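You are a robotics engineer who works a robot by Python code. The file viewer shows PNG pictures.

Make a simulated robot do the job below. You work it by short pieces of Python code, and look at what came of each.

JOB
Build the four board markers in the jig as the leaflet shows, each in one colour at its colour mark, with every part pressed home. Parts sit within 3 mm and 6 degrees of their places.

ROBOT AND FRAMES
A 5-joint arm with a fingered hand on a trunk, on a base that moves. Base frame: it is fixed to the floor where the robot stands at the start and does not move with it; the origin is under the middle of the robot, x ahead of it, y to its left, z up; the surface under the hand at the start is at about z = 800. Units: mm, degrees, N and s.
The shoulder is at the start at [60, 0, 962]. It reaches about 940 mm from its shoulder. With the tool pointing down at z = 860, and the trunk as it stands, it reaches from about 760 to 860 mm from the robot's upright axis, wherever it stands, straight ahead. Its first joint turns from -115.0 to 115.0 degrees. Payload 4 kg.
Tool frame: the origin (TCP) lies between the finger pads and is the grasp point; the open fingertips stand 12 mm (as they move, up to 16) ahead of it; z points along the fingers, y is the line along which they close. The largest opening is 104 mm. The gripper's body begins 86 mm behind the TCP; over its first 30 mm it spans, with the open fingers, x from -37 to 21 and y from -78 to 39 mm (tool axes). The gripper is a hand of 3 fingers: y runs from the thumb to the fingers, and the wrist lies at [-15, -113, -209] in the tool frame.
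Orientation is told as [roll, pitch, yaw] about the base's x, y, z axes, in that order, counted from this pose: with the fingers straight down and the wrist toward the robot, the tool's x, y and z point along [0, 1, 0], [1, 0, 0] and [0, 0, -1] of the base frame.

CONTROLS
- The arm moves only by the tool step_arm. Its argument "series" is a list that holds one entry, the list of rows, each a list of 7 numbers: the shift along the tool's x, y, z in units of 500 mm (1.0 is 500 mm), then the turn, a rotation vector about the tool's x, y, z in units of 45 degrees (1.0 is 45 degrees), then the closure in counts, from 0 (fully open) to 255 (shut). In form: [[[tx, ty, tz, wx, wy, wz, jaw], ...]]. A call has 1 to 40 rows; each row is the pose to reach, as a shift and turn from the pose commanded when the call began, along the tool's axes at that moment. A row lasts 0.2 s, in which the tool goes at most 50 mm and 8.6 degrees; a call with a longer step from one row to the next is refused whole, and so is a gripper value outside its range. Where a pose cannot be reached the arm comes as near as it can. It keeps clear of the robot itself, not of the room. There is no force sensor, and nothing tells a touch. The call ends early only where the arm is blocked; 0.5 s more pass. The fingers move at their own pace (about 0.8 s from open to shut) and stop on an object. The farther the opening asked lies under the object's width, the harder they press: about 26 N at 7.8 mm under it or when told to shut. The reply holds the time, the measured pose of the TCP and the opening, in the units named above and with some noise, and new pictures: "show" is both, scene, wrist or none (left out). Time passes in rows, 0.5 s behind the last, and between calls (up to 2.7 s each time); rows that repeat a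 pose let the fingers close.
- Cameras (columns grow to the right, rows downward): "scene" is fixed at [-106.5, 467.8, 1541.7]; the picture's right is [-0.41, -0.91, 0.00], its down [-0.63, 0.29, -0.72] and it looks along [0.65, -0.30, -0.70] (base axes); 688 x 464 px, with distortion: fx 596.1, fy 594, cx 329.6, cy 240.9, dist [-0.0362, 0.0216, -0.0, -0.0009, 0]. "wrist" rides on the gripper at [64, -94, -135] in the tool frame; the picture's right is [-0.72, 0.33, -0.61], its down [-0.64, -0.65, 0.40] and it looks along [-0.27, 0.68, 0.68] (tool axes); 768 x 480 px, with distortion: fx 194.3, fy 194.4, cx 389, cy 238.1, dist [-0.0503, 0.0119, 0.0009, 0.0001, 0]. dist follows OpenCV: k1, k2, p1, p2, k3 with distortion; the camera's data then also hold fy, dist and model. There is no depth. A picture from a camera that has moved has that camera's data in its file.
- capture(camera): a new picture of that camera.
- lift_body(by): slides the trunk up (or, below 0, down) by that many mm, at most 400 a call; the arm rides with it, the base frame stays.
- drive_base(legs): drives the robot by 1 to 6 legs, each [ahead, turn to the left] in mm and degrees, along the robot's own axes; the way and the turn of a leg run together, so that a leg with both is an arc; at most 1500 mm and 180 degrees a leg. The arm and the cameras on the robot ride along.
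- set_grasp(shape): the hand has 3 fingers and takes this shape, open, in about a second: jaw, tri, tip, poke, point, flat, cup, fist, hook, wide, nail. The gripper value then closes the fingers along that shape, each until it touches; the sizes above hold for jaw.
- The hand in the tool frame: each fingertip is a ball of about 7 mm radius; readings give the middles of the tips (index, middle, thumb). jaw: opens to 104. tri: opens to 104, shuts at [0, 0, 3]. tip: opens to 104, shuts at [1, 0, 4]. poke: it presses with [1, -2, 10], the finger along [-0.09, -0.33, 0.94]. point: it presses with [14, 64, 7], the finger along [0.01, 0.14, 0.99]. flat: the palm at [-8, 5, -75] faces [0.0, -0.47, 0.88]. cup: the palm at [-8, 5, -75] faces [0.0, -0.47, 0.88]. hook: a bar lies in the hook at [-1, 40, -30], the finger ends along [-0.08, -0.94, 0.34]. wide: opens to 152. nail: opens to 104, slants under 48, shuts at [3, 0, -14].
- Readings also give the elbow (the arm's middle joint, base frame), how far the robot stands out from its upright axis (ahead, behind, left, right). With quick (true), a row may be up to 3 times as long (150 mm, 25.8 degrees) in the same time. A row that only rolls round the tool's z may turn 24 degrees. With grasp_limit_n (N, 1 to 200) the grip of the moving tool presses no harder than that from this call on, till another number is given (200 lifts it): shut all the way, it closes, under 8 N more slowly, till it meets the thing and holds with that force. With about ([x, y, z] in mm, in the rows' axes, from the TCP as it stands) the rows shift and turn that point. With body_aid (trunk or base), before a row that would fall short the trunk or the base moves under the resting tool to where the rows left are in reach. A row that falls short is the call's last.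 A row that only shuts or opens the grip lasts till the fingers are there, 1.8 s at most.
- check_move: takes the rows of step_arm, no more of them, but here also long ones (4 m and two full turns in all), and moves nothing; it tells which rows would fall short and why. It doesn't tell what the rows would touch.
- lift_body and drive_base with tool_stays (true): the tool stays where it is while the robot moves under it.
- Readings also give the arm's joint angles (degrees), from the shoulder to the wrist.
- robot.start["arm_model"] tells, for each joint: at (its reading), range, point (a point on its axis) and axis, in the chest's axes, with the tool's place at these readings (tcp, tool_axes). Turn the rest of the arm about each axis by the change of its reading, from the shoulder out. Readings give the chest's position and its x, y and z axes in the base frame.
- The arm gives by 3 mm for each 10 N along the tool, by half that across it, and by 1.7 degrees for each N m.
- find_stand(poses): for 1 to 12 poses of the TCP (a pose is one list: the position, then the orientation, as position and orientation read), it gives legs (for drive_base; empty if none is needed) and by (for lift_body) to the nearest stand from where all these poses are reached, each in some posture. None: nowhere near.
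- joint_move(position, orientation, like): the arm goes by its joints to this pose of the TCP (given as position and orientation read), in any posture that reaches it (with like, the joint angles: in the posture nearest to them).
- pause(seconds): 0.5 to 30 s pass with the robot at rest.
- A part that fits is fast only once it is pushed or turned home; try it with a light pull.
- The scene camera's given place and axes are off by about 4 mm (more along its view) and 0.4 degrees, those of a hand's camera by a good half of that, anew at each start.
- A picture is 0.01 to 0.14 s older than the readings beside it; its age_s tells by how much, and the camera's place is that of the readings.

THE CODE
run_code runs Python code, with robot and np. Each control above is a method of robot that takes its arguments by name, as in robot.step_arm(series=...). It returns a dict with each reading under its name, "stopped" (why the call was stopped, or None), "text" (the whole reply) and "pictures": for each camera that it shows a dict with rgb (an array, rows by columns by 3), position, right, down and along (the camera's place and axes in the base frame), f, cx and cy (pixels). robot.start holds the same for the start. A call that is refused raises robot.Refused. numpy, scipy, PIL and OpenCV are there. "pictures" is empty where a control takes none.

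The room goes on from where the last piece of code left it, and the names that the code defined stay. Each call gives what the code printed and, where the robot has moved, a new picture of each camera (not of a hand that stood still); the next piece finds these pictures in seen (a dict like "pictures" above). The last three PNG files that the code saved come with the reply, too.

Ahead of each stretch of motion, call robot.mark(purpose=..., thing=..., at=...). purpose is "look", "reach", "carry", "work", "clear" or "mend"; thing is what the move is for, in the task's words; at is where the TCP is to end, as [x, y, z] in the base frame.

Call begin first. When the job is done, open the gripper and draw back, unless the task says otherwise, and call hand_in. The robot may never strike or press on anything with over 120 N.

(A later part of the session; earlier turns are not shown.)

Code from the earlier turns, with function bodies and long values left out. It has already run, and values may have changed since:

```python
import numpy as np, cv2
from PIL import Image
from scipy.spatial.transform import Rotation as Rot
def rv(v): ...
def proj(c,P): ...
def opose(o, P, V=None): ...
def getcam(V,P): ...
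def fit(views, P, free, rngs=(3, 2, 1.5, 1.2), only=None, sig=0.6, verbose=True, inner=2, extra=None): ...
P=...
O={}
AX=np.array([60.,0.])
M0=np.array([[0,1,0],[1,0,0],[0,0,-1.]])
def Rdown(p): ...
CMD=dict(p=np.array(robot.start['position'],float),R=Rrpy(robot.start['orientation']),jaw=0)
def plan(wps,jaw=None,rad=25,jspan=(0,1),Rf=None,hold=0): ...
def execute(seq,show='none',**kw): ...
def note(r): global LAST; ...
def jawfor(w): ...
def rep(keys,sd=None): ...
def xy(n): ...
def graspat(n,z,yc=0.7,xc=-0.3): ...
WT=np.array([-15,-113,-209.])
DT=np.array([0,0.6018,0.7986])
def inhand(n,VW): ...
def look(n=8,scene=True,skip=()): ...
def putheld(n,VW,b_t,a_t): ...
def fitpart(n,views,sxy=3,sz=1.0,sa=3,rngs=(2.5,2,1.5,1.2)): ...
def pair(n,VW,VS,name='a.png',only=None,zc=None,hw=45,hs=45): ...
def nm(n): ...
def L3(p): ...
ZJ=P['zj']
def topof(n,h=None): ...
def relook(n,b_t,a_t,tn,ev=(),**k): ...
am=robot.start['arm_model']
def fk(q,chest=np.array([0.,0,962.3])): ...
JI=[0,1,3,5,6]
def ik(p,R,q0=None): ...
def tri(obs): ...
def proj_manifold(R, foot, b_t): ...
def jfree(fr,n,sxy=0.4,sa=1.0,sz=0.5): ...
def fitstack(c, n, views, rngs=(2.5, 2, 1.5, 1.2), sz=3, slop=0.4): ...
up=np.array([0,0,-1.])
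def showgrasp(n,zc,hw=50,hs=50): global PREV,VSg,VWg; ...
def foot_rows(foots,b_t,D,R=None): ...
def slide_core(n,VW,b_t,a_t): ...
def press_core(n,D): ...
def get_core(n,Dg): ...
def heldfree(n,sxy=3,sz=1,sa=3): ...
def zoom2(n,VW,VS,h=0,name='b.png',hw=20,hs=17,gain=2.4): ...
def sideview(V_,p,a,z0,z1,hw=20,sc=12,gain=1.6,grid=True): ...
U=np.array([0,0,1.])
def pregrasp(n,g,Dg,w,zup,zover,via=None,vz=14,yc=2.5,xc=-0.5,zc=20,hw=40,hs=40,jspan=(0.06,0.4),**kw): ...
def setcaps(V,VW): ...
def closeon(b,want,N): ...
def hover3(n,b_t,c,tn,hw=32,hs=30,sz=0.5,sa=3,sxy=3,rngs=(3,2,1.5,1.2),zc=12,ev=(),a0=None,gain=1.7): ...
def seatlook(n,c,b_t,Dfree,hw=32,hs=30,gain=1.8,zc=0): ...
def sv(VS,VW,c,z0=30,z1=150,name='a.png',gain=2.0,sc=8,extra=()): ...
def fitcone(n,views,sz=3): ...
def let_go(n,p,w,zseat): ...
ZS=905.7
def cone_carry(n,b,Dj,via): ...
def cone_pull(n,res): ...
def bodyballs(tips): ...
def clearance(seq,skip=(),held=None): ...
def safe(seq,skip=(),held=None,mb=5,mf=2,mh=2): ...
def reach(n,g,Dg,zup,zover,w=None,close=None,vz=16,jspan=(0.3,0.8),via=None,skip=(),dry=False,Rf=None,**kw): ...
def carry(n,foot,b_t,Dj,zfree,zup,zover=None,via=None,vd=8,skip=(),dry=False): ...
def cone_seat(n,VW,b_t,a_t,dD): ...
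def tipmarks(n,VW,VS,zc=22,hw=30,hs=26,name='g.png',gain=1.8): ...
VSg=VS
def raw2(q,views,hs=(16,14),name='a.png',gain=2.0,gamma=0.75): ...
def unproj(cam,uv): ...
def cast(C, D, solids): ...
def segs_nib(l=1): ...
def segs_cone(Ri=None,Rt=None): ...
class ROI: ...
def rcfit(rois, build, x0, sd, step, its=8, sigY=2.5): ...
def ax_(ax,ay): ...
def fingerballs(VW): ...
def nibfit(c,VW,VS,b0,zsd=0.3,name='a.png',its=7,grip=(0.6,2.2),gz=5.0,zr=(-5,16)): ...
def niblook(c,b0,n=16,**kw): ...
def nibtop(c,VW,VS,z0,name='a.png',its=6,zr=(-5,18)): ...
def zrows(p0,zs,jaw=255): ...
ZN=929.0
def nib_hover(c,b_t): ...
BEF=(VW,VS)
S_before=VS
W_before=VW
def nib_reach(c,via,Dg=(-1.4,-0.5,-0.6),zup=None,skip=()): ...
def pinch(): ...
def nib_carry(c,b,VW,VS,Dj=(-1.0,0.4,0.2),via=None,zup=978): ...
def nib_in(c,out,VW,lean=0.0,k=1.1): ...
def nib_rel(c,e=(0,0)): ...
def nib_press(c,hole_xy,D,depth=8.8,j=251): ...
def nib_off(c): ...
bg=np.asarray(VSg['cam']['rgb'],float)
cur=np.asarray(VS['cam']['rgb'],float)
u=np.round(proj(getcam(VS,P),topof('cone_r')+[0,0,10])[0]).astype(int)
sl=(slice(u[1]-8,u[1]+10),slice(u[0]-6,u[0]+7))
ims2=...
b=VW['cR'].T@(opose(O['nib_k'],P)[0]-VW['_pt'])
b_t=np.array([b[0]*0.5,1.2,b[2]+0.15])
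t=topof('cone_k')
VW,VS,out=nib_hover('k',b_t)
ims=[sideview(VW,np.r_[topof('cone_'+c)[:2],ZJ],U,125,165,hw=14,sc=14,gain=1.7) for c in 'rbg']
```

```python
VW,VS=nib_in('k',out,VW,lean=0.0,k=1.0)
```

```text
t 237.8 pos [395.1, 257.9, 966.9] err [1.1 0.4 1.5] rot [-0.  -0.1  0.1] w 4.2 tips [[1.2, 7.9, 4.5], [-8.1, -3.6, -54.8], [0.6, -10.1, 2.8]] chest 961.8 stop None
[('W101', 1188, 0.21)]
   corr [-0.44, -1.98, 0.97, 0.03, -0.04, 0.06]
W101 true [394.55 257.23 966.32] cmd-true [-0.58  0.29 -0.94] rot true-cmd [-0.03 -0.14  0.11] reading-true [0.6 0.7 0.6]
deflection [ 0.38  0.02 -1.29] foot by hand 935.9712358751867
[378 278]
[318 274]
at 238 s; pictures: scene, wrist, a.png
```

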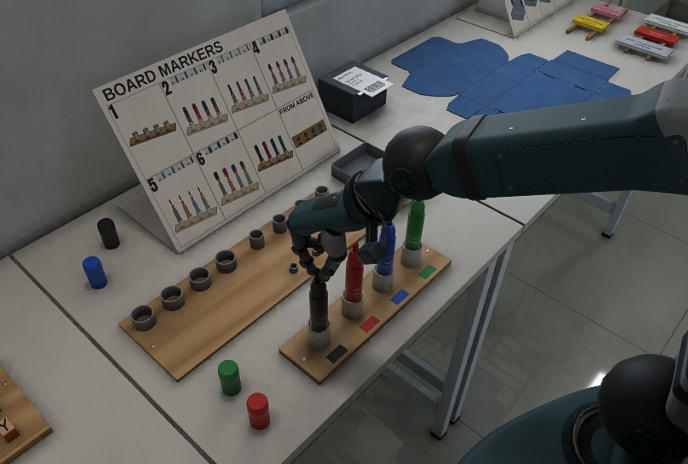

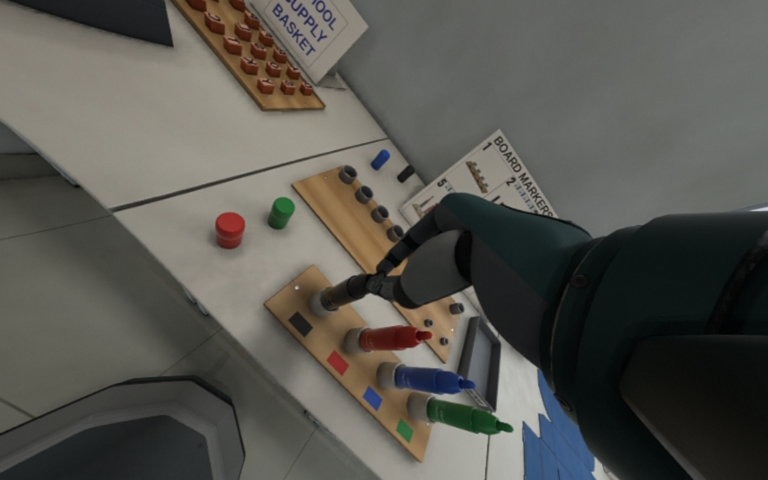

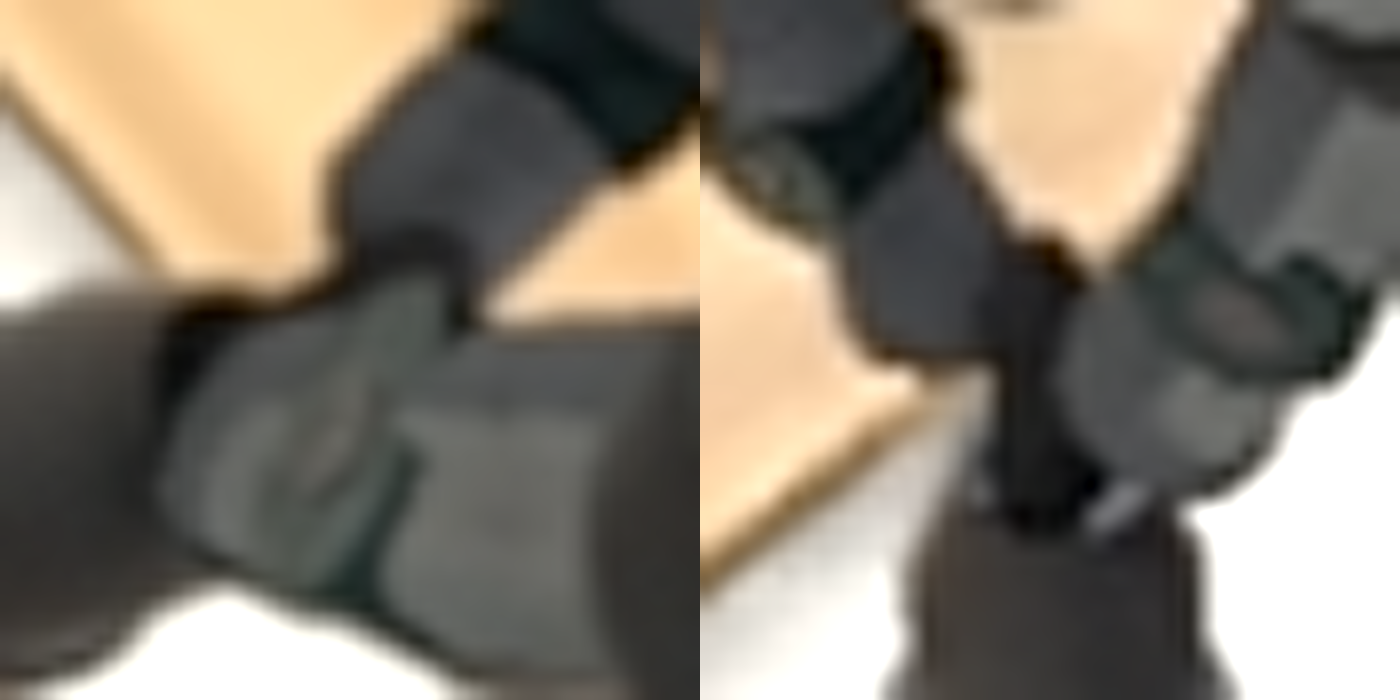

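```python
VW,VS,x=nib_rel('k',(-0.3,-0.3)); BEFk=(VW,VS); assert x[0]<932.5
VW,VS=nib_press('k',(x[3:5]+topof('cone_k')[:2])/2,np.array([-0.4,0.2,-1.2]))
VW,VS,x=nib_off('k')
ims=[sideview(V_,np.r_[topof('cone_k')[:2],ZJ],U,125,165,hw=14,sc=12,gain=1.7) for V_ in (BEFk[1],VS,BEFk[0],VW)]
Image.fromarray(np.hstack(ims)).save('b.png')
```

```text
t 239.9 pos [394.4, 258.4, 982.1] err [0.7 1.2 1.9] rot [ 0.  -0.2  0.1] w 16.0 tips [[0.4, 16.4, 4.9], [-9.5, -3.1, -48.0], [-0.3, -17.4, 3.4]] chest 961.8 stop None
[('W102', 1142, 0.19)]
   corr [-0.85, 0.59, 0.62, 0.09, -0.06, -0.04]
W102 true [394.09 257.05 981.49] cmd-true [-0.42  0.17 -1.29] rot true-cmd [-0.02 -0.27  0.1 ] reading-true [0.3 1.3 0.6]
[('W102', 66, 0.18), ('S102', 83, 0.11)]
Jbar_k.x=395.67(0.37) Jbar_k.y=257.64(0.27) Jbar_k.ax=-0.07(0.25) Jbar_k.ay=-0.03(0.20) Jbar_k.z=810.15(0.10) Jcone_k.x=395.56(0.37) Jcone_k.y=257.58(0.19) Jcone_k.z=905.62(0.19) Jcone_k.ax=-0.15(0.54) Jcone_k.ay=-0.06(0.41)
foot above barrel foot 95.47 top [395.45 257.53 947.76]
rms [[2.6, 0.5, 1.5], [3.6, 0.7, 2.5]] psf/shift [ 0.75  0.18 -0.21  0.01  0.56 -0.11  0.12 -0.09]
nib foot z 931.06 +-0.21 sticks out 17.98 tilt [-1.2 -0.2] hole [395.61 257.44]
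t 241.4 pos [395.1, 256.9, 971.7] err [1.7 1.1 9.8] rot [ 0.4 -0.4 -0.3] w 0.2 tips [[2.5, 2.5, 2.4], [-8.8, -4.2, -50.2], [-1.4, -7.1, 3.0]] chest 962.5 stop None
[('W103', 1196, 0.2)]
   corr [-1.1, 0.47, 0.5, -0.04, -0.05, 0.01]
W103 true [394.21 256.81 971.23] cmd-true [-0.82 -1.   -9.35] rot true-cmd [ 0.32 -0.57 -0.22] reading-true [0.9 0.1 0.5]
deflection [0.42 1.2  8.15] tcp above home tip 7.6
t 242.6 pos [394.4, 256.1, 986.8] err [ 0.4 -0.1  0.9] rot [ 0.2  0.1 -0.4] w 20.8 tips [[0.0, 16.5, 3.2], [-8.9, -4.2, -47.0], [0.4, -16.9, 2.2]] chest 961.3 stop None
[('W104', 1148, 0.18)]
   corr [-0.97, -0.32, 1.54, 0.03, -0.02, 0.04]
W104 true [394.18 256.27 987.36] cmd-true [-0.22 -0.03 -1.48] rot true-cmd [ 0.11 -0.1  -0.15] reading-true [ 0.2 -0.2 -0.6]
[('W104', 68, 0.14), ('S104', 83, 0.1)]
Jbar_k.x=395.66(0.36) Jbar_k.y=257.61(0.27) Jbar_k.ax=-0.05(0.25) Jbar_k.ay=-0.03(0.19) Jbar_k.z=810.15(0.10) Jcone_k.x=395.60(0.36) Jcone_k.y=257.57(0.19) Jcone_k.z=905.62(0.19) Jcone_k.ax=-0.13(0.53) Jcone_k.ay=-0.04(0.40)
foot above barrel foot 95.47 top [395.51 257.54 947.76]
rms [[2.7, 0.7, 1.7], [3.7, 1.0, 2.7]] psf/shift [ 0.84  0.09 -0.36  0.01  0.6  -0.02  0.25  0.35]
nib foot z 930.11 +-0.23 sticks out 17.03 tilt [-1.7  0.4] hole [395.49 257.65]
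at 243 s; pictures: scene, wrist, g.png, a.png, b.png
```

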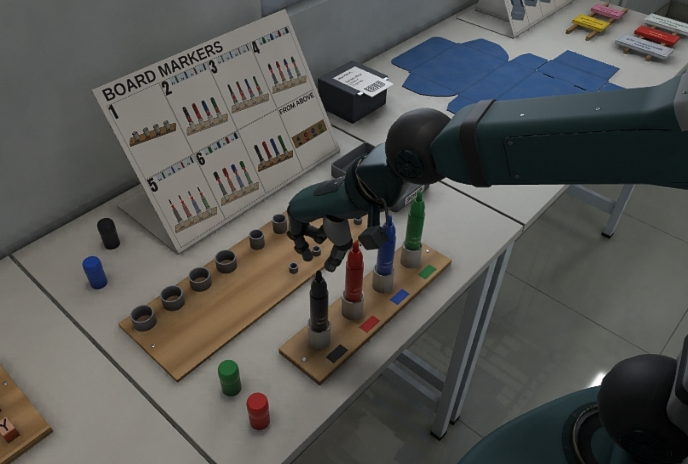

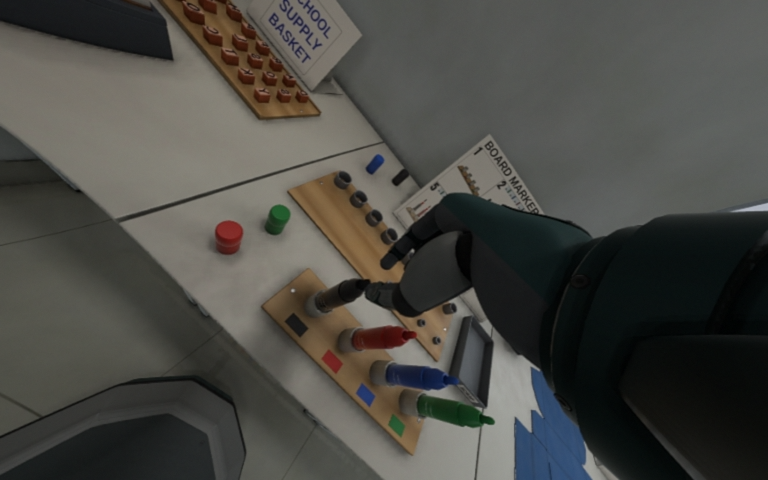

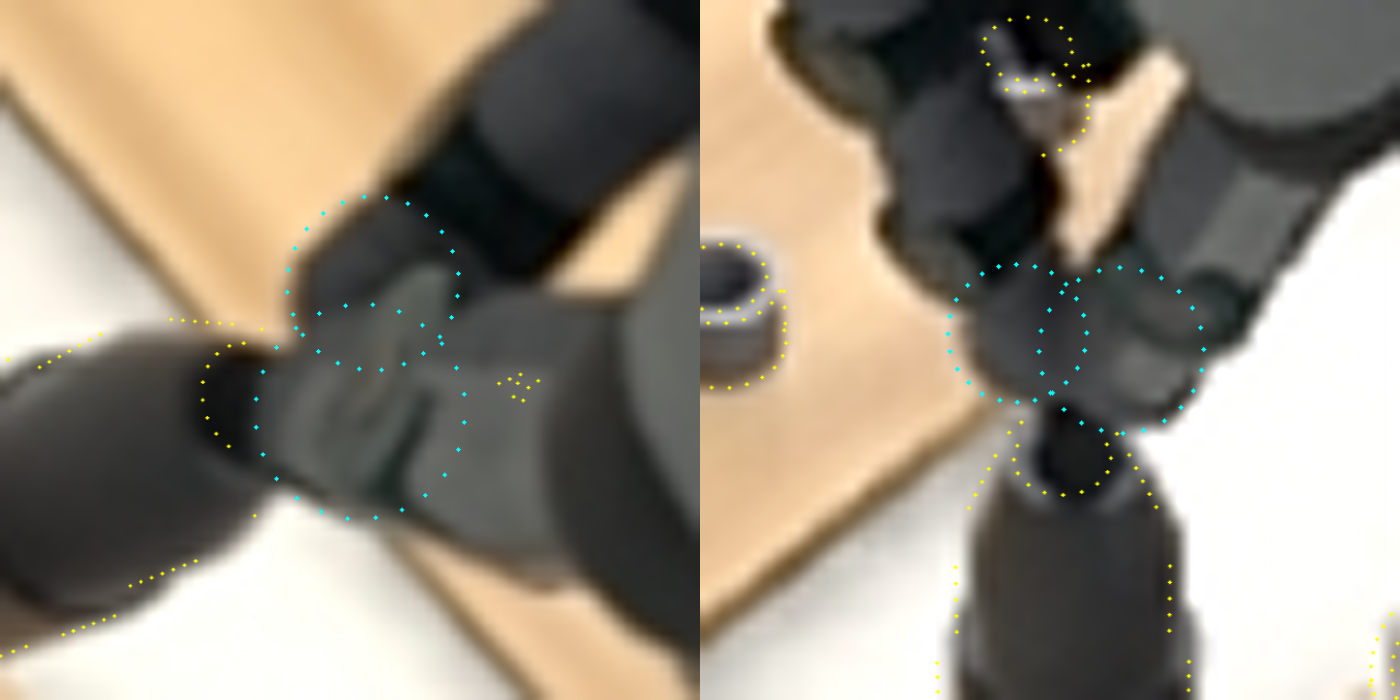

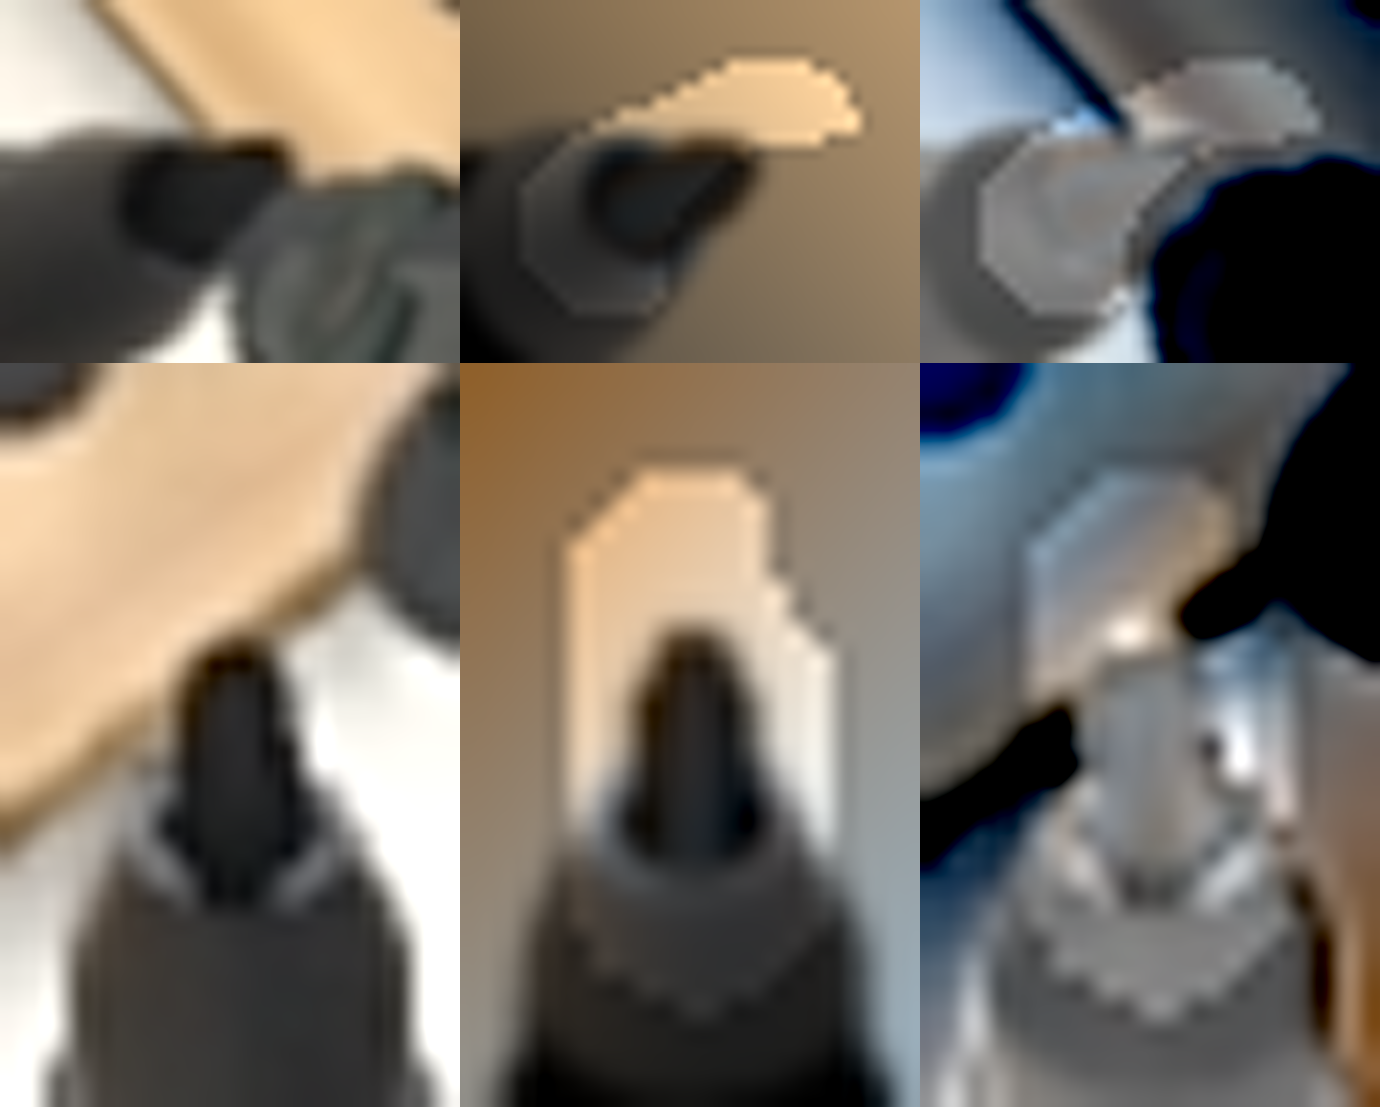

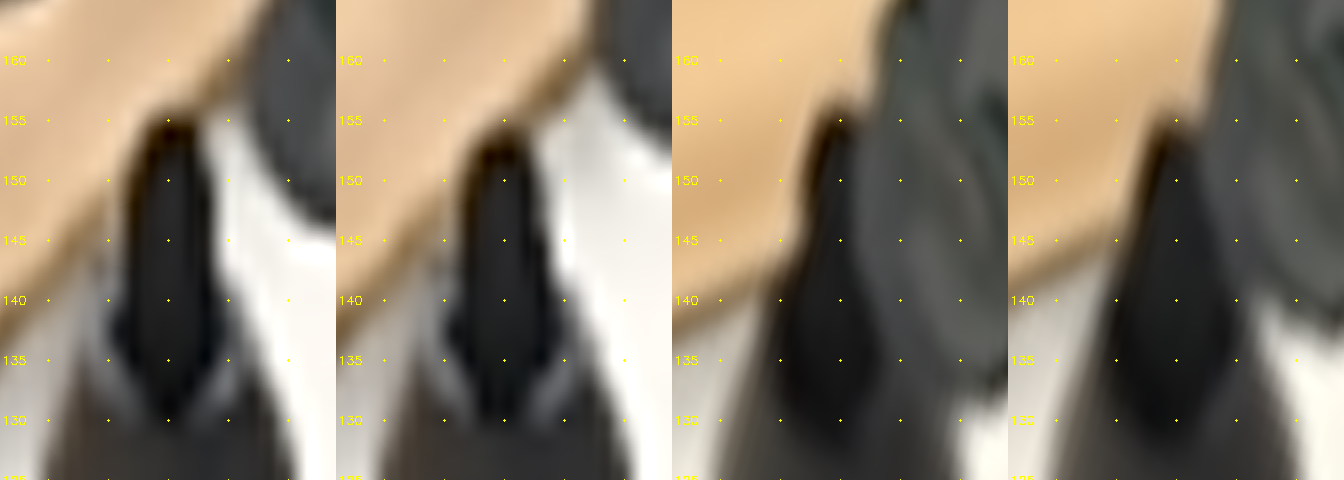

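```python
P['Jnib_k.z']=ZN
print(am['range'],am['axis'],am['point'],am['tcp'],am['at']); print(JI,WT,DT,AX)
def rpy(R): return Rot.from_matrix(R@M0.T).as_euler('xyz',degrees=True)
poses=[]
for n,z in(('cap_k',842),('cap_b',842),('cup_k',1012),('cup_k',955),('cup_b',1012),('cup_b',955)):
    p=np.r_[xy(n),z]; poses.append([float(v) for v in np.r_[p,rpy(Rdown(p))]]); print(n,p.round(1),np.linalg.norm(p[:2]-AX).round(1))
try:
    r=robot.find_stand(poses=poses[:2]); print(r['text'])
    r=robot.find_stand(poses=poses); print(r['text'])
except Exception as e: print('ref',e)
def ikx(p,dx=0,dy=0,dz=0):
    q=np.asarray(p,float)-[dx,dy,dz]; R=Rdown(q); x=ik(q,R); qq=np.zeros(7); qq[JI]=x; a,b=fk(qq); return x.round(1),round(float(np.linalg.norm(a-q)),1)
for dx,dy,dz in((0,0,0),(0,0,60),(80,0,0),(80,0,60),(80,0,100),(80,0,140),(52,39,60),(52,39,100),(30,70,100)):
    print(dx,dy,dz)
    for n,z in(('cap_k',842),('cap_k',870),('cap_b',842),('cup_k',1015),('cup_k',950),('cup_b',1015),('cup_b',950)): print('   ',n,z,*ikx(np.r_[xy(n),z],dx,dy,dz))
```

```text
[[-112.0, 112.0], [-18.0, 155.0], [0.0, 0.0], [2.0, 147.0], [0.0, 0.0], [-115.0, 115.0], [-172.0, 172.0]] [[0.0, 0.0, -1.0], [0.5499, 0.8352, 0.0], [0.0, 0.0, 0.0], [0.5499, 0.8352, 0.0], [0.0, 0.0, 0.0], [0.5499, 0.8352, 0.0], [0.5027, -0.331, -0.7986]] [[60.0, 0.0, -99.9], [60.0, 0.0, 0.1], [90.1, -19.8, 95.3], [189.5, -85.3, 304.2], [288.7, -150.6, 317.0], [485.7, -280.3, 266.6], [520.9, -303.5, 210.7]] [589.2, -329.8, 57.6] [33.36, 20.74, 0.0, 81.33, 0.0, 40.93, 0.82]
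[0, 1, 3, 5, 6] [ -15. -113. -209.] [0.     0.6018 0.7986] [60.  0.]
cap_k [744.2 508.  842. ] 852.2
cap_b [658.6 543.9 842. ] 808.8
cup_k [ 395.6  257.6 1012. ] 423.1
cup_k [395.6 257.6 955. ] 423.1
cup_b [ 455.   119.3 1012. ] 412.6
cup_b [455.  119.3 955. ] 412.6
legs: [[0.0, 18.4], [237.2, 0.0], [0.0, 71.6]]
by: 100.0
legs: None
by: None
0 0 0
    cap_k 842 [-35.6  78.3  12.3  42.9   0.5] 10.8
    cap_k 870 [-35.6  76.2  12.3  44.4   0.6] 11.5
    cap_b 842 [-41.2  76.5  12.3  53.6   0. ] 0.6
    cup_k 1015 [-35.5 -12.8 121.4  34.4  -0. ] 0.0
    cup_k 950 [-35.5  -9.1 129.   23.1  -0. ] 0.0
    cup_b 1015 [-14.7 -14.6 122.9  34.7  -0. ] 0.0
    cup_b 950 [-14.7 -10.9 130.7  23.3  -0. ] 0.0
0 0 60
    cap_k 842 [-35.6  83.   12.3  39.1   0.5] 10.4
    cap_k 870 [-35.6  80.8  12.3  41.    0.5] 10.4
    cap_b 842 [-41.2  76.7  21.4  44.9  -0. ] 0.0
    cup_k 1015 [-35.5  -9.5 128.4  24.   -0. ] 0.0
    cup_k 950 [-35.5  -3.4 134.4  12.1  -0. ] 0.0
    cup_b 1015 [-14.7 -11.3 130.1  24.2  -0. ] 0.0
    cup_b 950 [-14.7  -5.1 136.2  12.   -0. ] 0.0
80 0 0
    cap_k 842 [-39.   63.5  37.2  42.3  -0. ] 0.0
    cap_k 870 [-39.   63.   33.7  46.3  -0. ] 0.0
    cap_b 842 [-45.2  52.6  57.7  32.7  -0. ] 0.0
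    cup_k 1015 [-42.9 -23.6 130.   36.6  -0. ] 0.0
    cup_k 950 [-42.9 -20.  138.2  24.8  -0. ] 0.0
    cup_b 1015 [-18.2 -28.6 133.3  38.3  -0. ] 0.0
    cup_b 950 [-18.2 -25.2 141.9  26.3  -0. ] 0.0
80 0 60
    cap_k 842 [-39.   66.7  40.9  35.5  -0. ] 0.0
    cap_k 870 [-39.   64.9  39.7  38.4  -0. ] 0.0
    cap_b 842 [-45.2  56.8  59.9  26.3  -0. ] 0.0
    cup_k 1015 [-42.9 -20.4 137.7  25.7  -0. ] 0.0
    cup_k 950 [-42.9 -13.9 144.3  12.6  -0. ] 0.0
    cup_b 1015 [-18.2 -25.5 141.3  27.2  -0. ] 0.0
    cup_b 950 [-18.2 -18.9 148.3  13.6  -0. ] 0.0
80 0 100
    cap_k 842 [-39.   69.9  41.2  31.9  -0. ] 0.0
    cap_k 870 [-39.   67.6  41.1  34.3  -0. ] 0.0
    cap_b 842 [-45.2  60.2  60.2  22.6  -0. ] 0.0
    cup_k 1015 [-42.9 -16.8 142.   17.8  -0. ] 0.0
    cup_k 950 [-42.9  -8.  147.3   3.7  -0. ] 0.0
    cup_b 1015 [-18.2 -21.9 145.9  19.1  -0. ] 0.0
    cup_b 950 [-18.2 -12.8 151.6   4.2  -0. ] 0.0
80 0 140
    cap_k 842 [-39.   73.9  40.   29.1  -0. ] 0.0
    cap_k 870 [-39.  71.  41.  31.  -0.] 0.0
    cap_b 842 [-45.2  64.2  59.4  19.4  -0. ] 0.0
    cup_k 1015 [-42.9 -11.8 145.5   9.3  -0. ] 0.0
    cup_k 950 [-42.9  -0.9 149.4  -5.6  -0. ] 0.0
    cup_b 1015 [-18.2 -16.8 149.7  10.1  -0. ] 0.0
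    cup_b 950 [-18.2  -4.9 153.9  -5.9  -0. ] 0.0
52 39 60
    cap_k 842 [-35.5  65.9  42.3  34.8  -0. ] 0.0
    cap_k 870 [-35.5  64.2  41.2  37.7  -0. ] 0.0
    cap_b 842 [-41.6  55.2  62.9  24.9  -0. ] 0.0
    cup_k 1015 [-35.2 -21.3 138.4  26.   -0. ] 0.0
    cup_k 950 [-35.2 -14.8 145.1  12.7  -0. ] 0.0
    cup_b 1015 [-10.7 -22.5 139.2  26.3  -0. ] 0.0
    cup_b 950 [-10.7 -15.9 146.   12.9  -0. ] 0.0
52 39 100
    cap_k 842 [-35.5  69.2  42.6  31.2  -0. ] 0.0
    cap_k 870 [-35.5  66.8  42.6  33.6  -0. ] 0.0
    cap_b 842 [-41.6  58.8  63.1  21.2  -0. ] 0.0
    cup_k 1015 [-35.2 -17.7 142.7  18.   -0. ] 0.0
    cup_k 950 [-35.2  -8.9 148.1   3.8  -0. ] 0.0
    cup_b 1015 [-10.7 -18.8 143.6  18.3  -0. ] 0.0
    cup_b 950 [-10.7  -9.9 149.1   3.8  -0. ] 0.0
30 70 100
    cap_k 842 [-32.7  69.2  42.6  31.2  -0. ] 0.0
    cap_k 870 [-32.7  66.9  42.5  33.7  -0. ] 0.0
    cap_b 842 [-38.6  58.   64.6  20.4  -0. ] 0.0
    cup_k 1015 [-29.1 -17.6 142.6  18.   -0. ] 0.0
    cup_k 950 [-29.1  -8.8 148.    3.7  -0. ] 0.0
    cup_b 1015 [ -5.3 -15.8 141.2  17.6  -0. ] 0.0
    cup_b 950 [ -5.3  -7.1 146.4   3.7  -0. ] 0.0
at 243 s; pictures: scene, wrist
```

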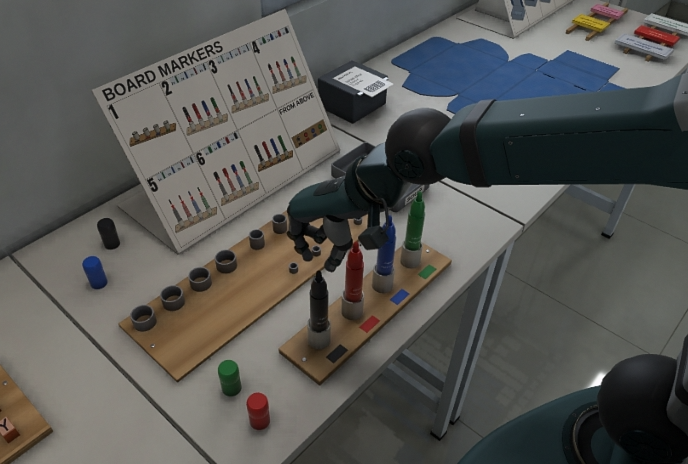

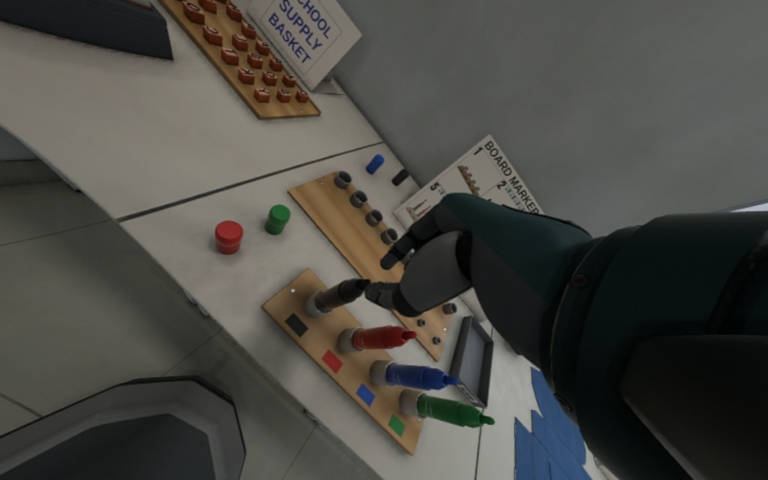

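```python
g=graspat('cap_r',P['zt']+43.5,yc=3.2,xc=-0.3); print(g)
seq=plan([(np.array([352,322,985.]),45,55),(np.r_[g[:2],882],40)],jaw=0,jspan=(0.25,1.0))
safe(seq); robot.mark(purpose='reach',thing=nm('cap_r'),at=L3(g))
execute(seq,grasp_limit_n=200)
r=robot.set_grasp(shape='tri'); CMD['jaw']=0; note(r)
VW,VS=look(n=10)
for n in('cap_r','cap_g'):
    i=O[n]['id']; fr={i+'.x':(None,0.5),i+'.y':(None,0.5)}; sd=fit([VW,VS],P,fr,rngs=(2,1.2),only=[n]); rep(fr,sd)
pair('cap_r',VW,VS,zc=25,hw=45,hs=40,name='g.png')
```

```text
[309.63643452 379.8772822  841.63947673]
clear {'fingers': (14.8, 'nib_k', [394.0, 256.0, 986.0]), 'body': (91.1, 'nib_k', [391.0, 261.0, 986.0])}
t 244.4 pos [311.7, 381.4, 884.2] err [2.1 1.5 2.2] rot [-0.1 -0.  -0.1] w 96.8 tips [[-0.4, 59.5, 2.1], [-8.9, -4.2, -47.0], [-0.4, -59.4, 0.8]] chest 961.3 stop None
t 245.4 pos [311.5, 381.6, 884.4] err [1.9 1.7 2.4] rot [ 0.1  0.1 -0.1] w 95.3 tips [[8.2, 58.0, 2.9], [-9.0, 55.0, 4.9], [-0.4, -59.4, 0.8]] chest 961.3 stop None
[('W105', 713, 0.16)]
   corr [-1.78, -0.83, 0.58, 0.02, -0.1, 0.06]
W105 true [310.26 380.52 883.4 ] cmd-true [-0.62 -0.64 -1.4 ] rot true-cmd [ 0.03 -0.02 -0.08] reading-true [1.2 1.1 1. ]
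[('W105', 79, 0.13), ('S105', 67, 0.07)]
cap_r.x=311.68(0.11) cap_r.y=382.29(0.08)
[('W105', 38, 0.09), ('S105', 44, 0.09)]
cap_g.x=376.97(0.20) cap_g.y=401.91(0.11)
at 253 s; pictures: scene, wrist, g.png
```

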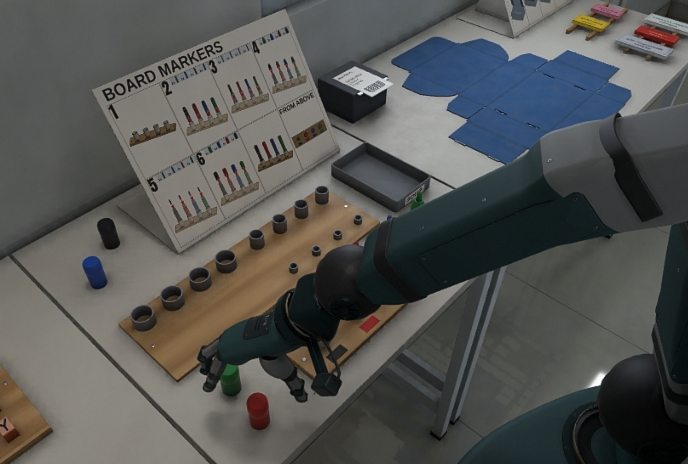

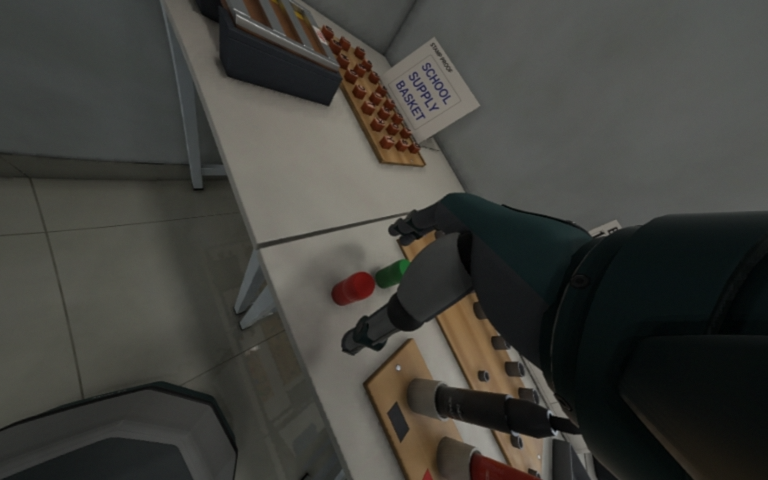

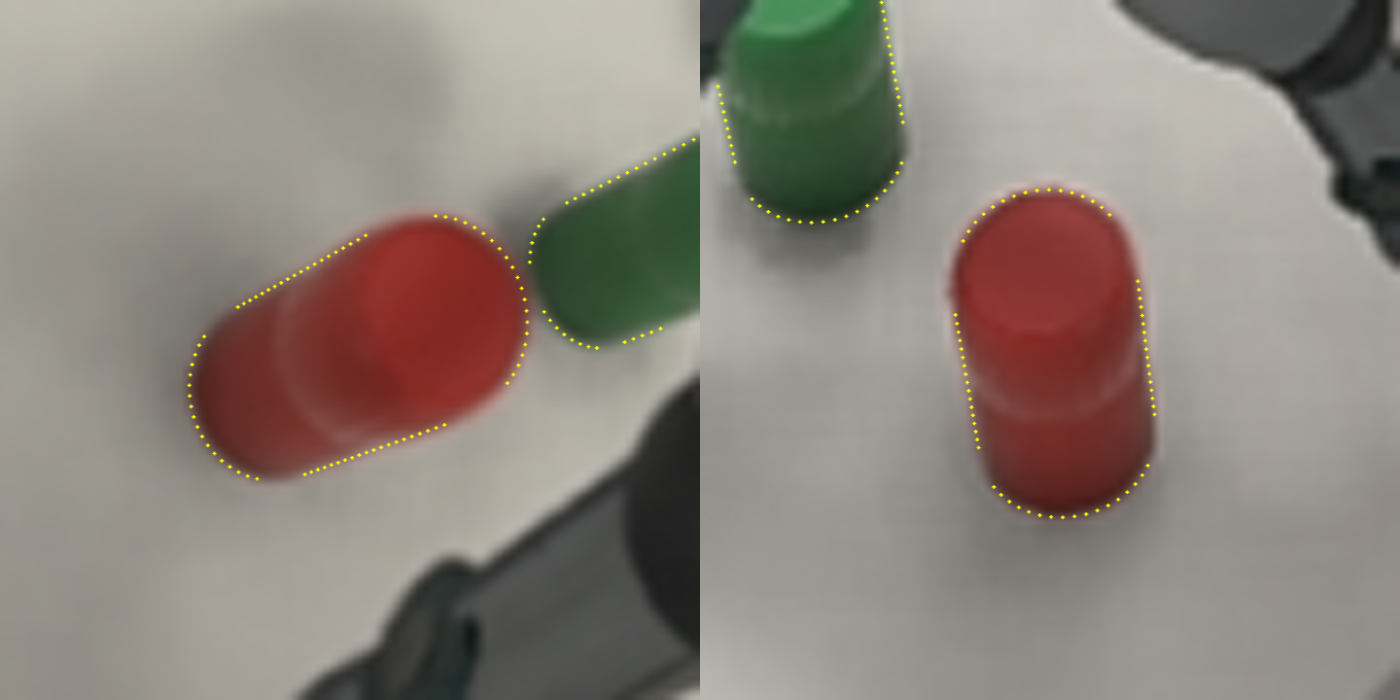

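```python
g=graspat('cap_r',P['zt']+43.5,yc=3.2,xc=-0.3); Dg=np.array([-0.6,-0.6,-1.0])
seq=plan([(g+Dg,13)],jaw=jawfor(40),jspan=(0.0,0.55)); safe(seq,skip=['cap_r'])
execute(seq)
VW,VS=look(n=8); b=VW['cR'].T@(opose(O['cap_r'],P)[0]-VW['_pt']); print(b.round(2)); pair('cap_r',VW,VS,zc=30,hw=45,hs=45,name='g.png')
```

```text
clear {'fingers': (16.2, 'cap_g', [309.0, 380.0, 861.0]), 'body': (68.6, 'cap_g', [309.0, 379.0, 841.0])}
t 256.0 pos [309.2, 379.1, 841.1] err [ 0.2 -0.1  0.5] rot [ 0.1  0.  -0.1] w 41.8 tips [[9.8, 27.0, 3.4], [-9.1, 27.4, 3.7], [-0.4, -29.1, 3.1]] chest 961.3 stop None
[('W106', 422, 0.16)]
   corr [-1.59, -0.06, -0.57, 0.03, 0.05, 0.01]
W106 true [309.16 380.07 840.74] cmd-true [-0.17 -0.82 -0.1 ] rot true-cmd [ 0.02  0.02 -0.1 ] reading-true [ 0.  -1.   0.4]
[-0.78  3.26 42.6 ]
at 256 s; pictures: scene, wrist, g.png
```

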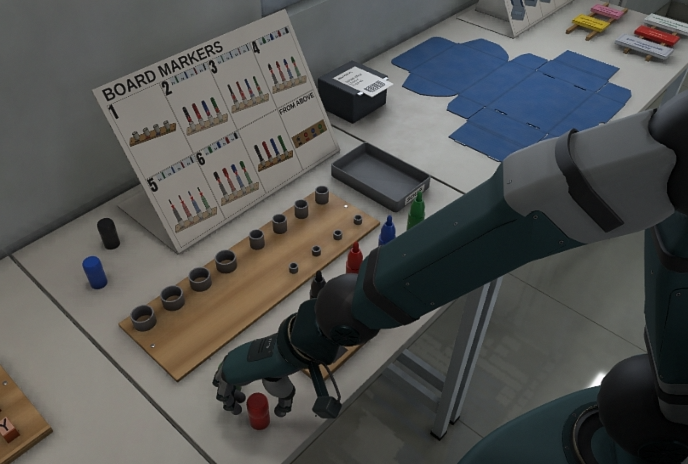

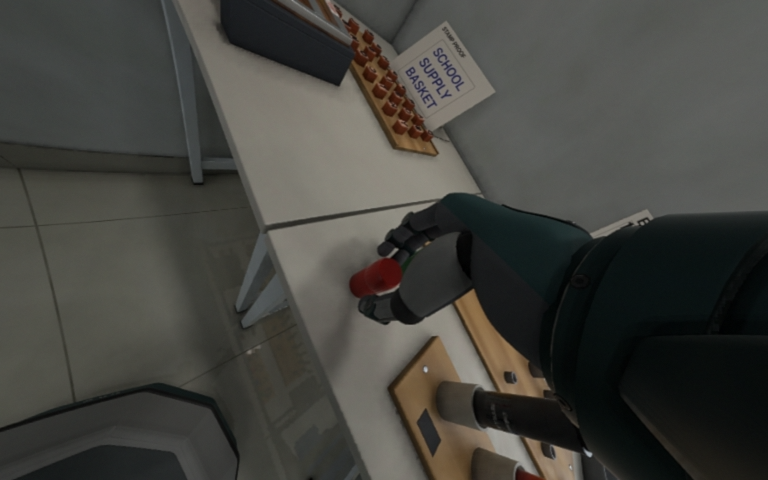

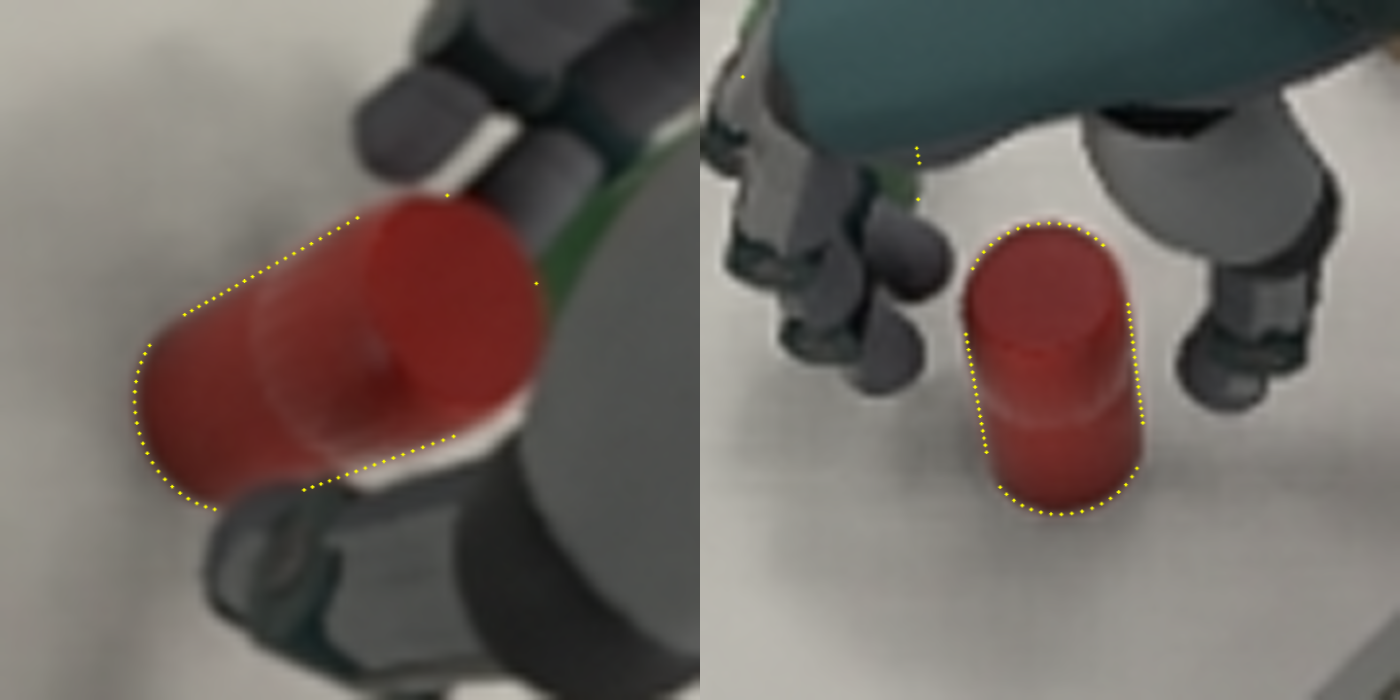

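```python
closeon(b,b,6); b_t=showgrasp('cap_r',30,45,45); assert 15<LAST['width']<30
def cap_hover(c,b_t,a0=up,sa=4,sz=0.5):
    n='cap_'+c; O[n].update(id='H'+n,z0=['H'+n+'.z'],held=True,grp='held'); O[n]['gone']=True
    VW,VS=look(n=10); O[n].pop('gone'); putheld(n,VW,b_t,a0); VW['near']='jig'+c
    for V in(VW,VS): V['objs'].append(dict(O[n]))
    fitpart(n,[VW,VS],sz=sz,sa=sa,sxy=3,rngs=(3,2,1.5,1.2))
    b,a=inhand(n,VW); print('in hand',b.round(2),np.degrees(a[:2]).round(2),'foot-cone top',(opose(O[n],P)[0]-topof('cone_'+c)).round(2))
    zoom2(n,VW,VS,h=18,name='a.png',hw=40,hs=36,gain=1.7); return VW,VS,b,a
t=topof('cone_r'); bb=b_t+[0,-1.2,0]
carry('cap_r',t+[0,0,7],bb,np.array([-0.4,0.0,-0.8]),6,1022,1024,vd=10,skip=['nib_r'])
VW,VS,b_t,a_t=cap_hover('r',b_t)
```

```text
t 257.5 pos [309.3, 379.1, 841.5] err [ 0.3 -0.1  0.9] rot [ 0.1  0.  -0.1] w 19.1 tips [[8.6, 15.9, 3.9], [-8.2, 17.3, 4.3], [0.7, -18.6, 2.7]] chest 961.3 stop None
[('W107', 360, 0.18)]
   corr [-1.7, -0.04, -0.4, 0.04, 0.05, 0.0]
W107 true [309.11 380.15 841.27] cmd-true [-0.12 -0.9  -0.63] rot true-cmd [ 0.06 -0.   -0.1 ] reading-true [ 0.2 -1.   0.2]
part in hand frame [-0.87  3.23 43.13]
clear {'fingers': (21.8, 'cap_g', [309.0, 379.0, 841.0]), 'body': (68.6, 'cap_g', [309.0, 379.0, 841.0]), 'held': (6.2, 'cone_r', [422.0, 188.0, 997.0])}
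t 260.9 pos [423.8, 187.8, 997.6] err [ 1.6 -0.5  0.4] rot [-0.   0.1 -0.4] w 20.0 tips [[8.7, 15.3, 4.1], [-9.3, 16.4, 3.8], [0.9, -19.9, 2.9]] chest 961.3 stop None
[('W108', 1102, 0.18)]
   corr [-0.63, -0.13, 1.17, -0.0, -0.1, 0.05]
W108 true [422.85 187.41 998.14] cmd-true [-0.63  0.9  -0.96] rot true-cmd [-0.06  0.05 -0.2 ] reading-true [ 0.9  0.4 -0.5]
[('W108', 61, 0.19), ('S108', 57, 0.17)]
Hcap_r.x=423.99(0.36) Hcap_r.y=187.82(0.21) Hcap_r.z=955.24(0.37) Hcap_r.ax=0.95(0.66) Hcap_r.ay=0.06(0.46)
in hand [-0.11  1.21 42.9 ] [-0.35  0.88] foot-cone top [-0.84 -0.57  7.4 ]
at 261 s; pictures: scene, wrist, g.png, a.png
```

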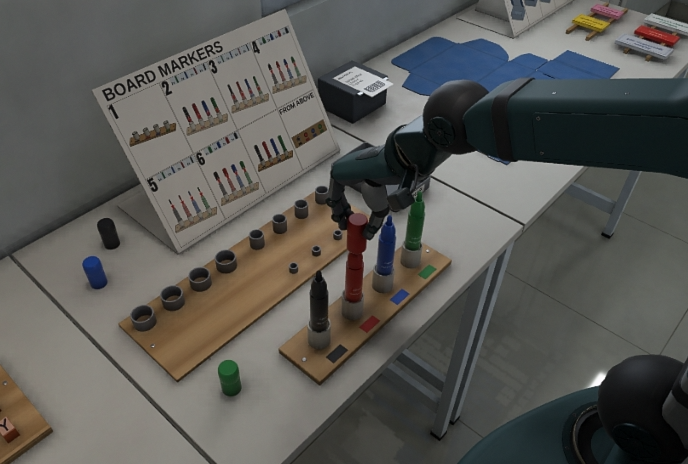

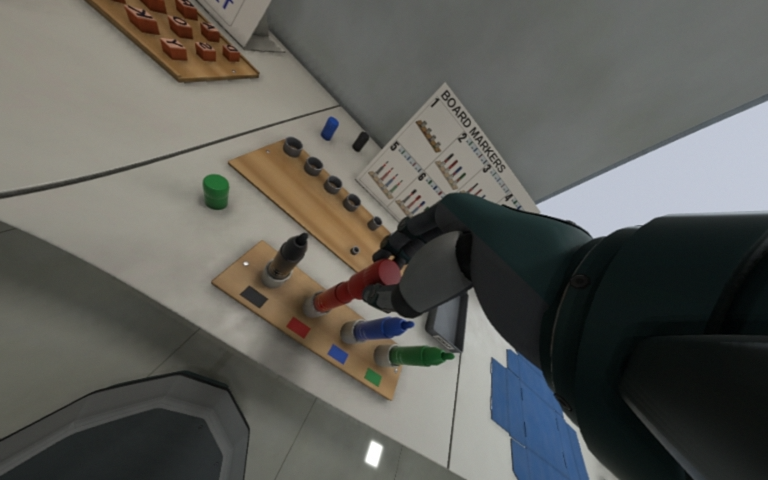

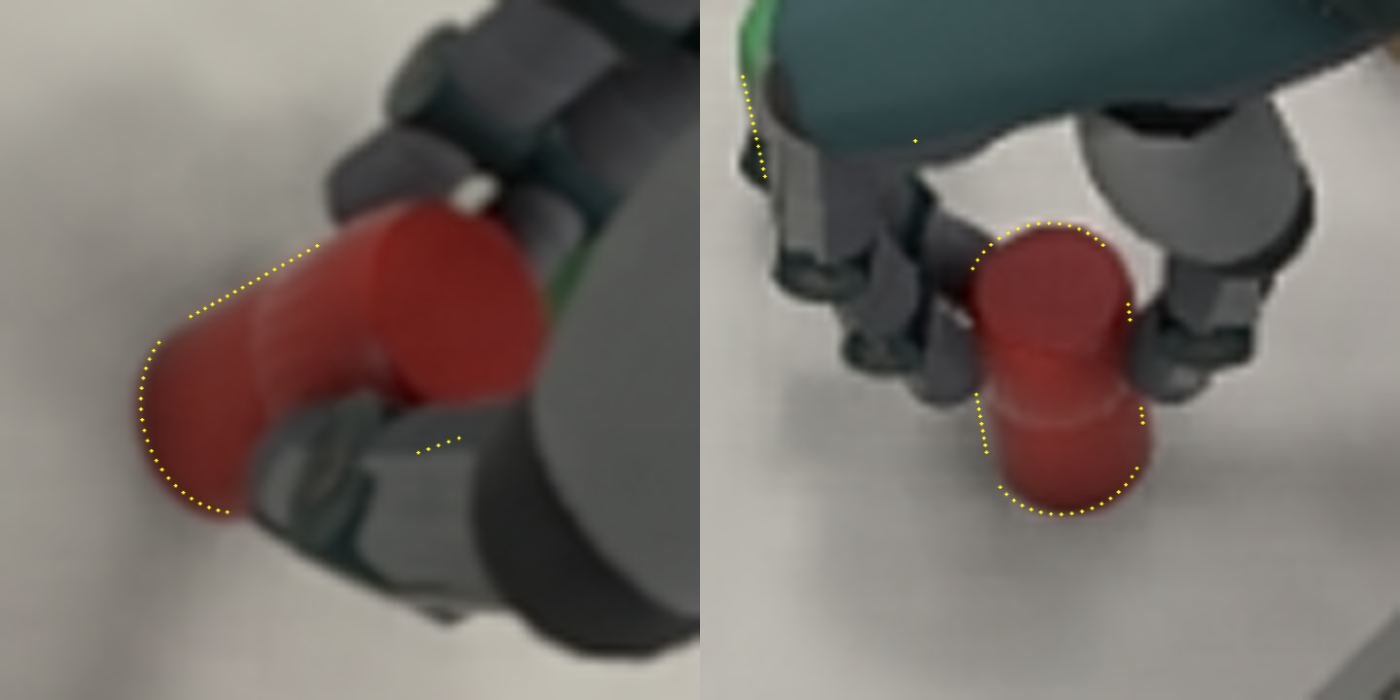

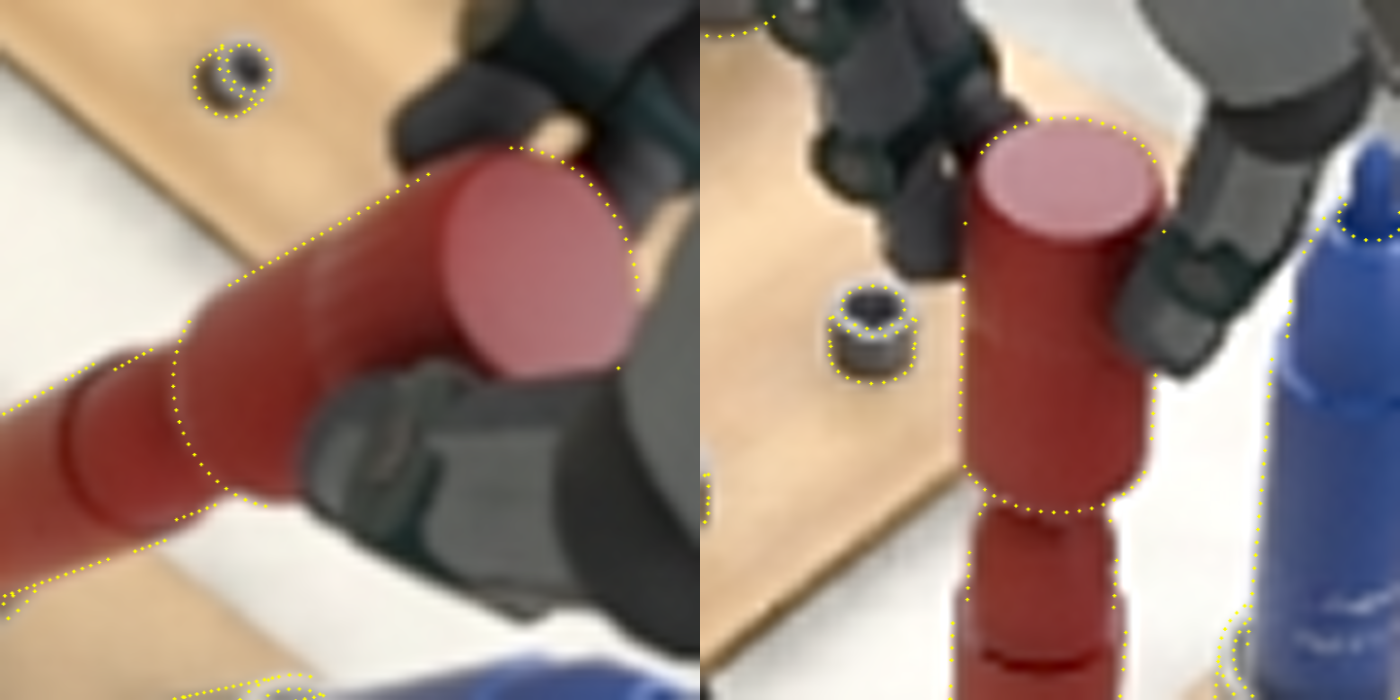

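```python
ZC=ZS+P['cone.H1']
m=topof('cone_r'); m[:2]=(m[:2]+xy('cup_r'))/2; D=VW['D']+[0,-0.4,0]
robot.mark(purpose='work',thing=nm('cap_r'),at=L3(np.r_[m[:2],ZC+43]))
G=b_t+a_t*20; G[2]=b_t[2]
execute(foot_rows([np.r_[m[:2],z] for z in(950,942)],b_t,D)+foot_rows([np.r_[m[:2],z] for z in(935,929,924.5)],G,D))
V,S=seatlook('cap_r','r',G,D); sv(S,V,'r',z0=60,z1=180,name='b.png',gain=1.7)
```

```text
t 262.2 pos [424.8, 189.0, 967.6] err [1.8 0.5 1.2] rot [ 0.   0.1 -0.2] w 19.9 tips [[8.7, 15.3, 4.1], [-9.3, 16.4, 3.8], [0.9, -19.9, 2.9]] chest 961.3 stop None
[('W109', 1161, 0.18)]
   corr [-0.39, 0.1, 1.04, 0.03, 0.0, 0.06]
W109 true [423.49 188.96 967.46] cmd-true [-0.53 -0.47 -1.03] rot true-cmd [ 0.03  0.12 -0.13] reading-true [1.3 0.  0.1]
deflection [-0.1   0.96  0.07] foot by hand [424.96 189.39 924.57]
at 262 s; pictures: scene, wrist, b.png
```

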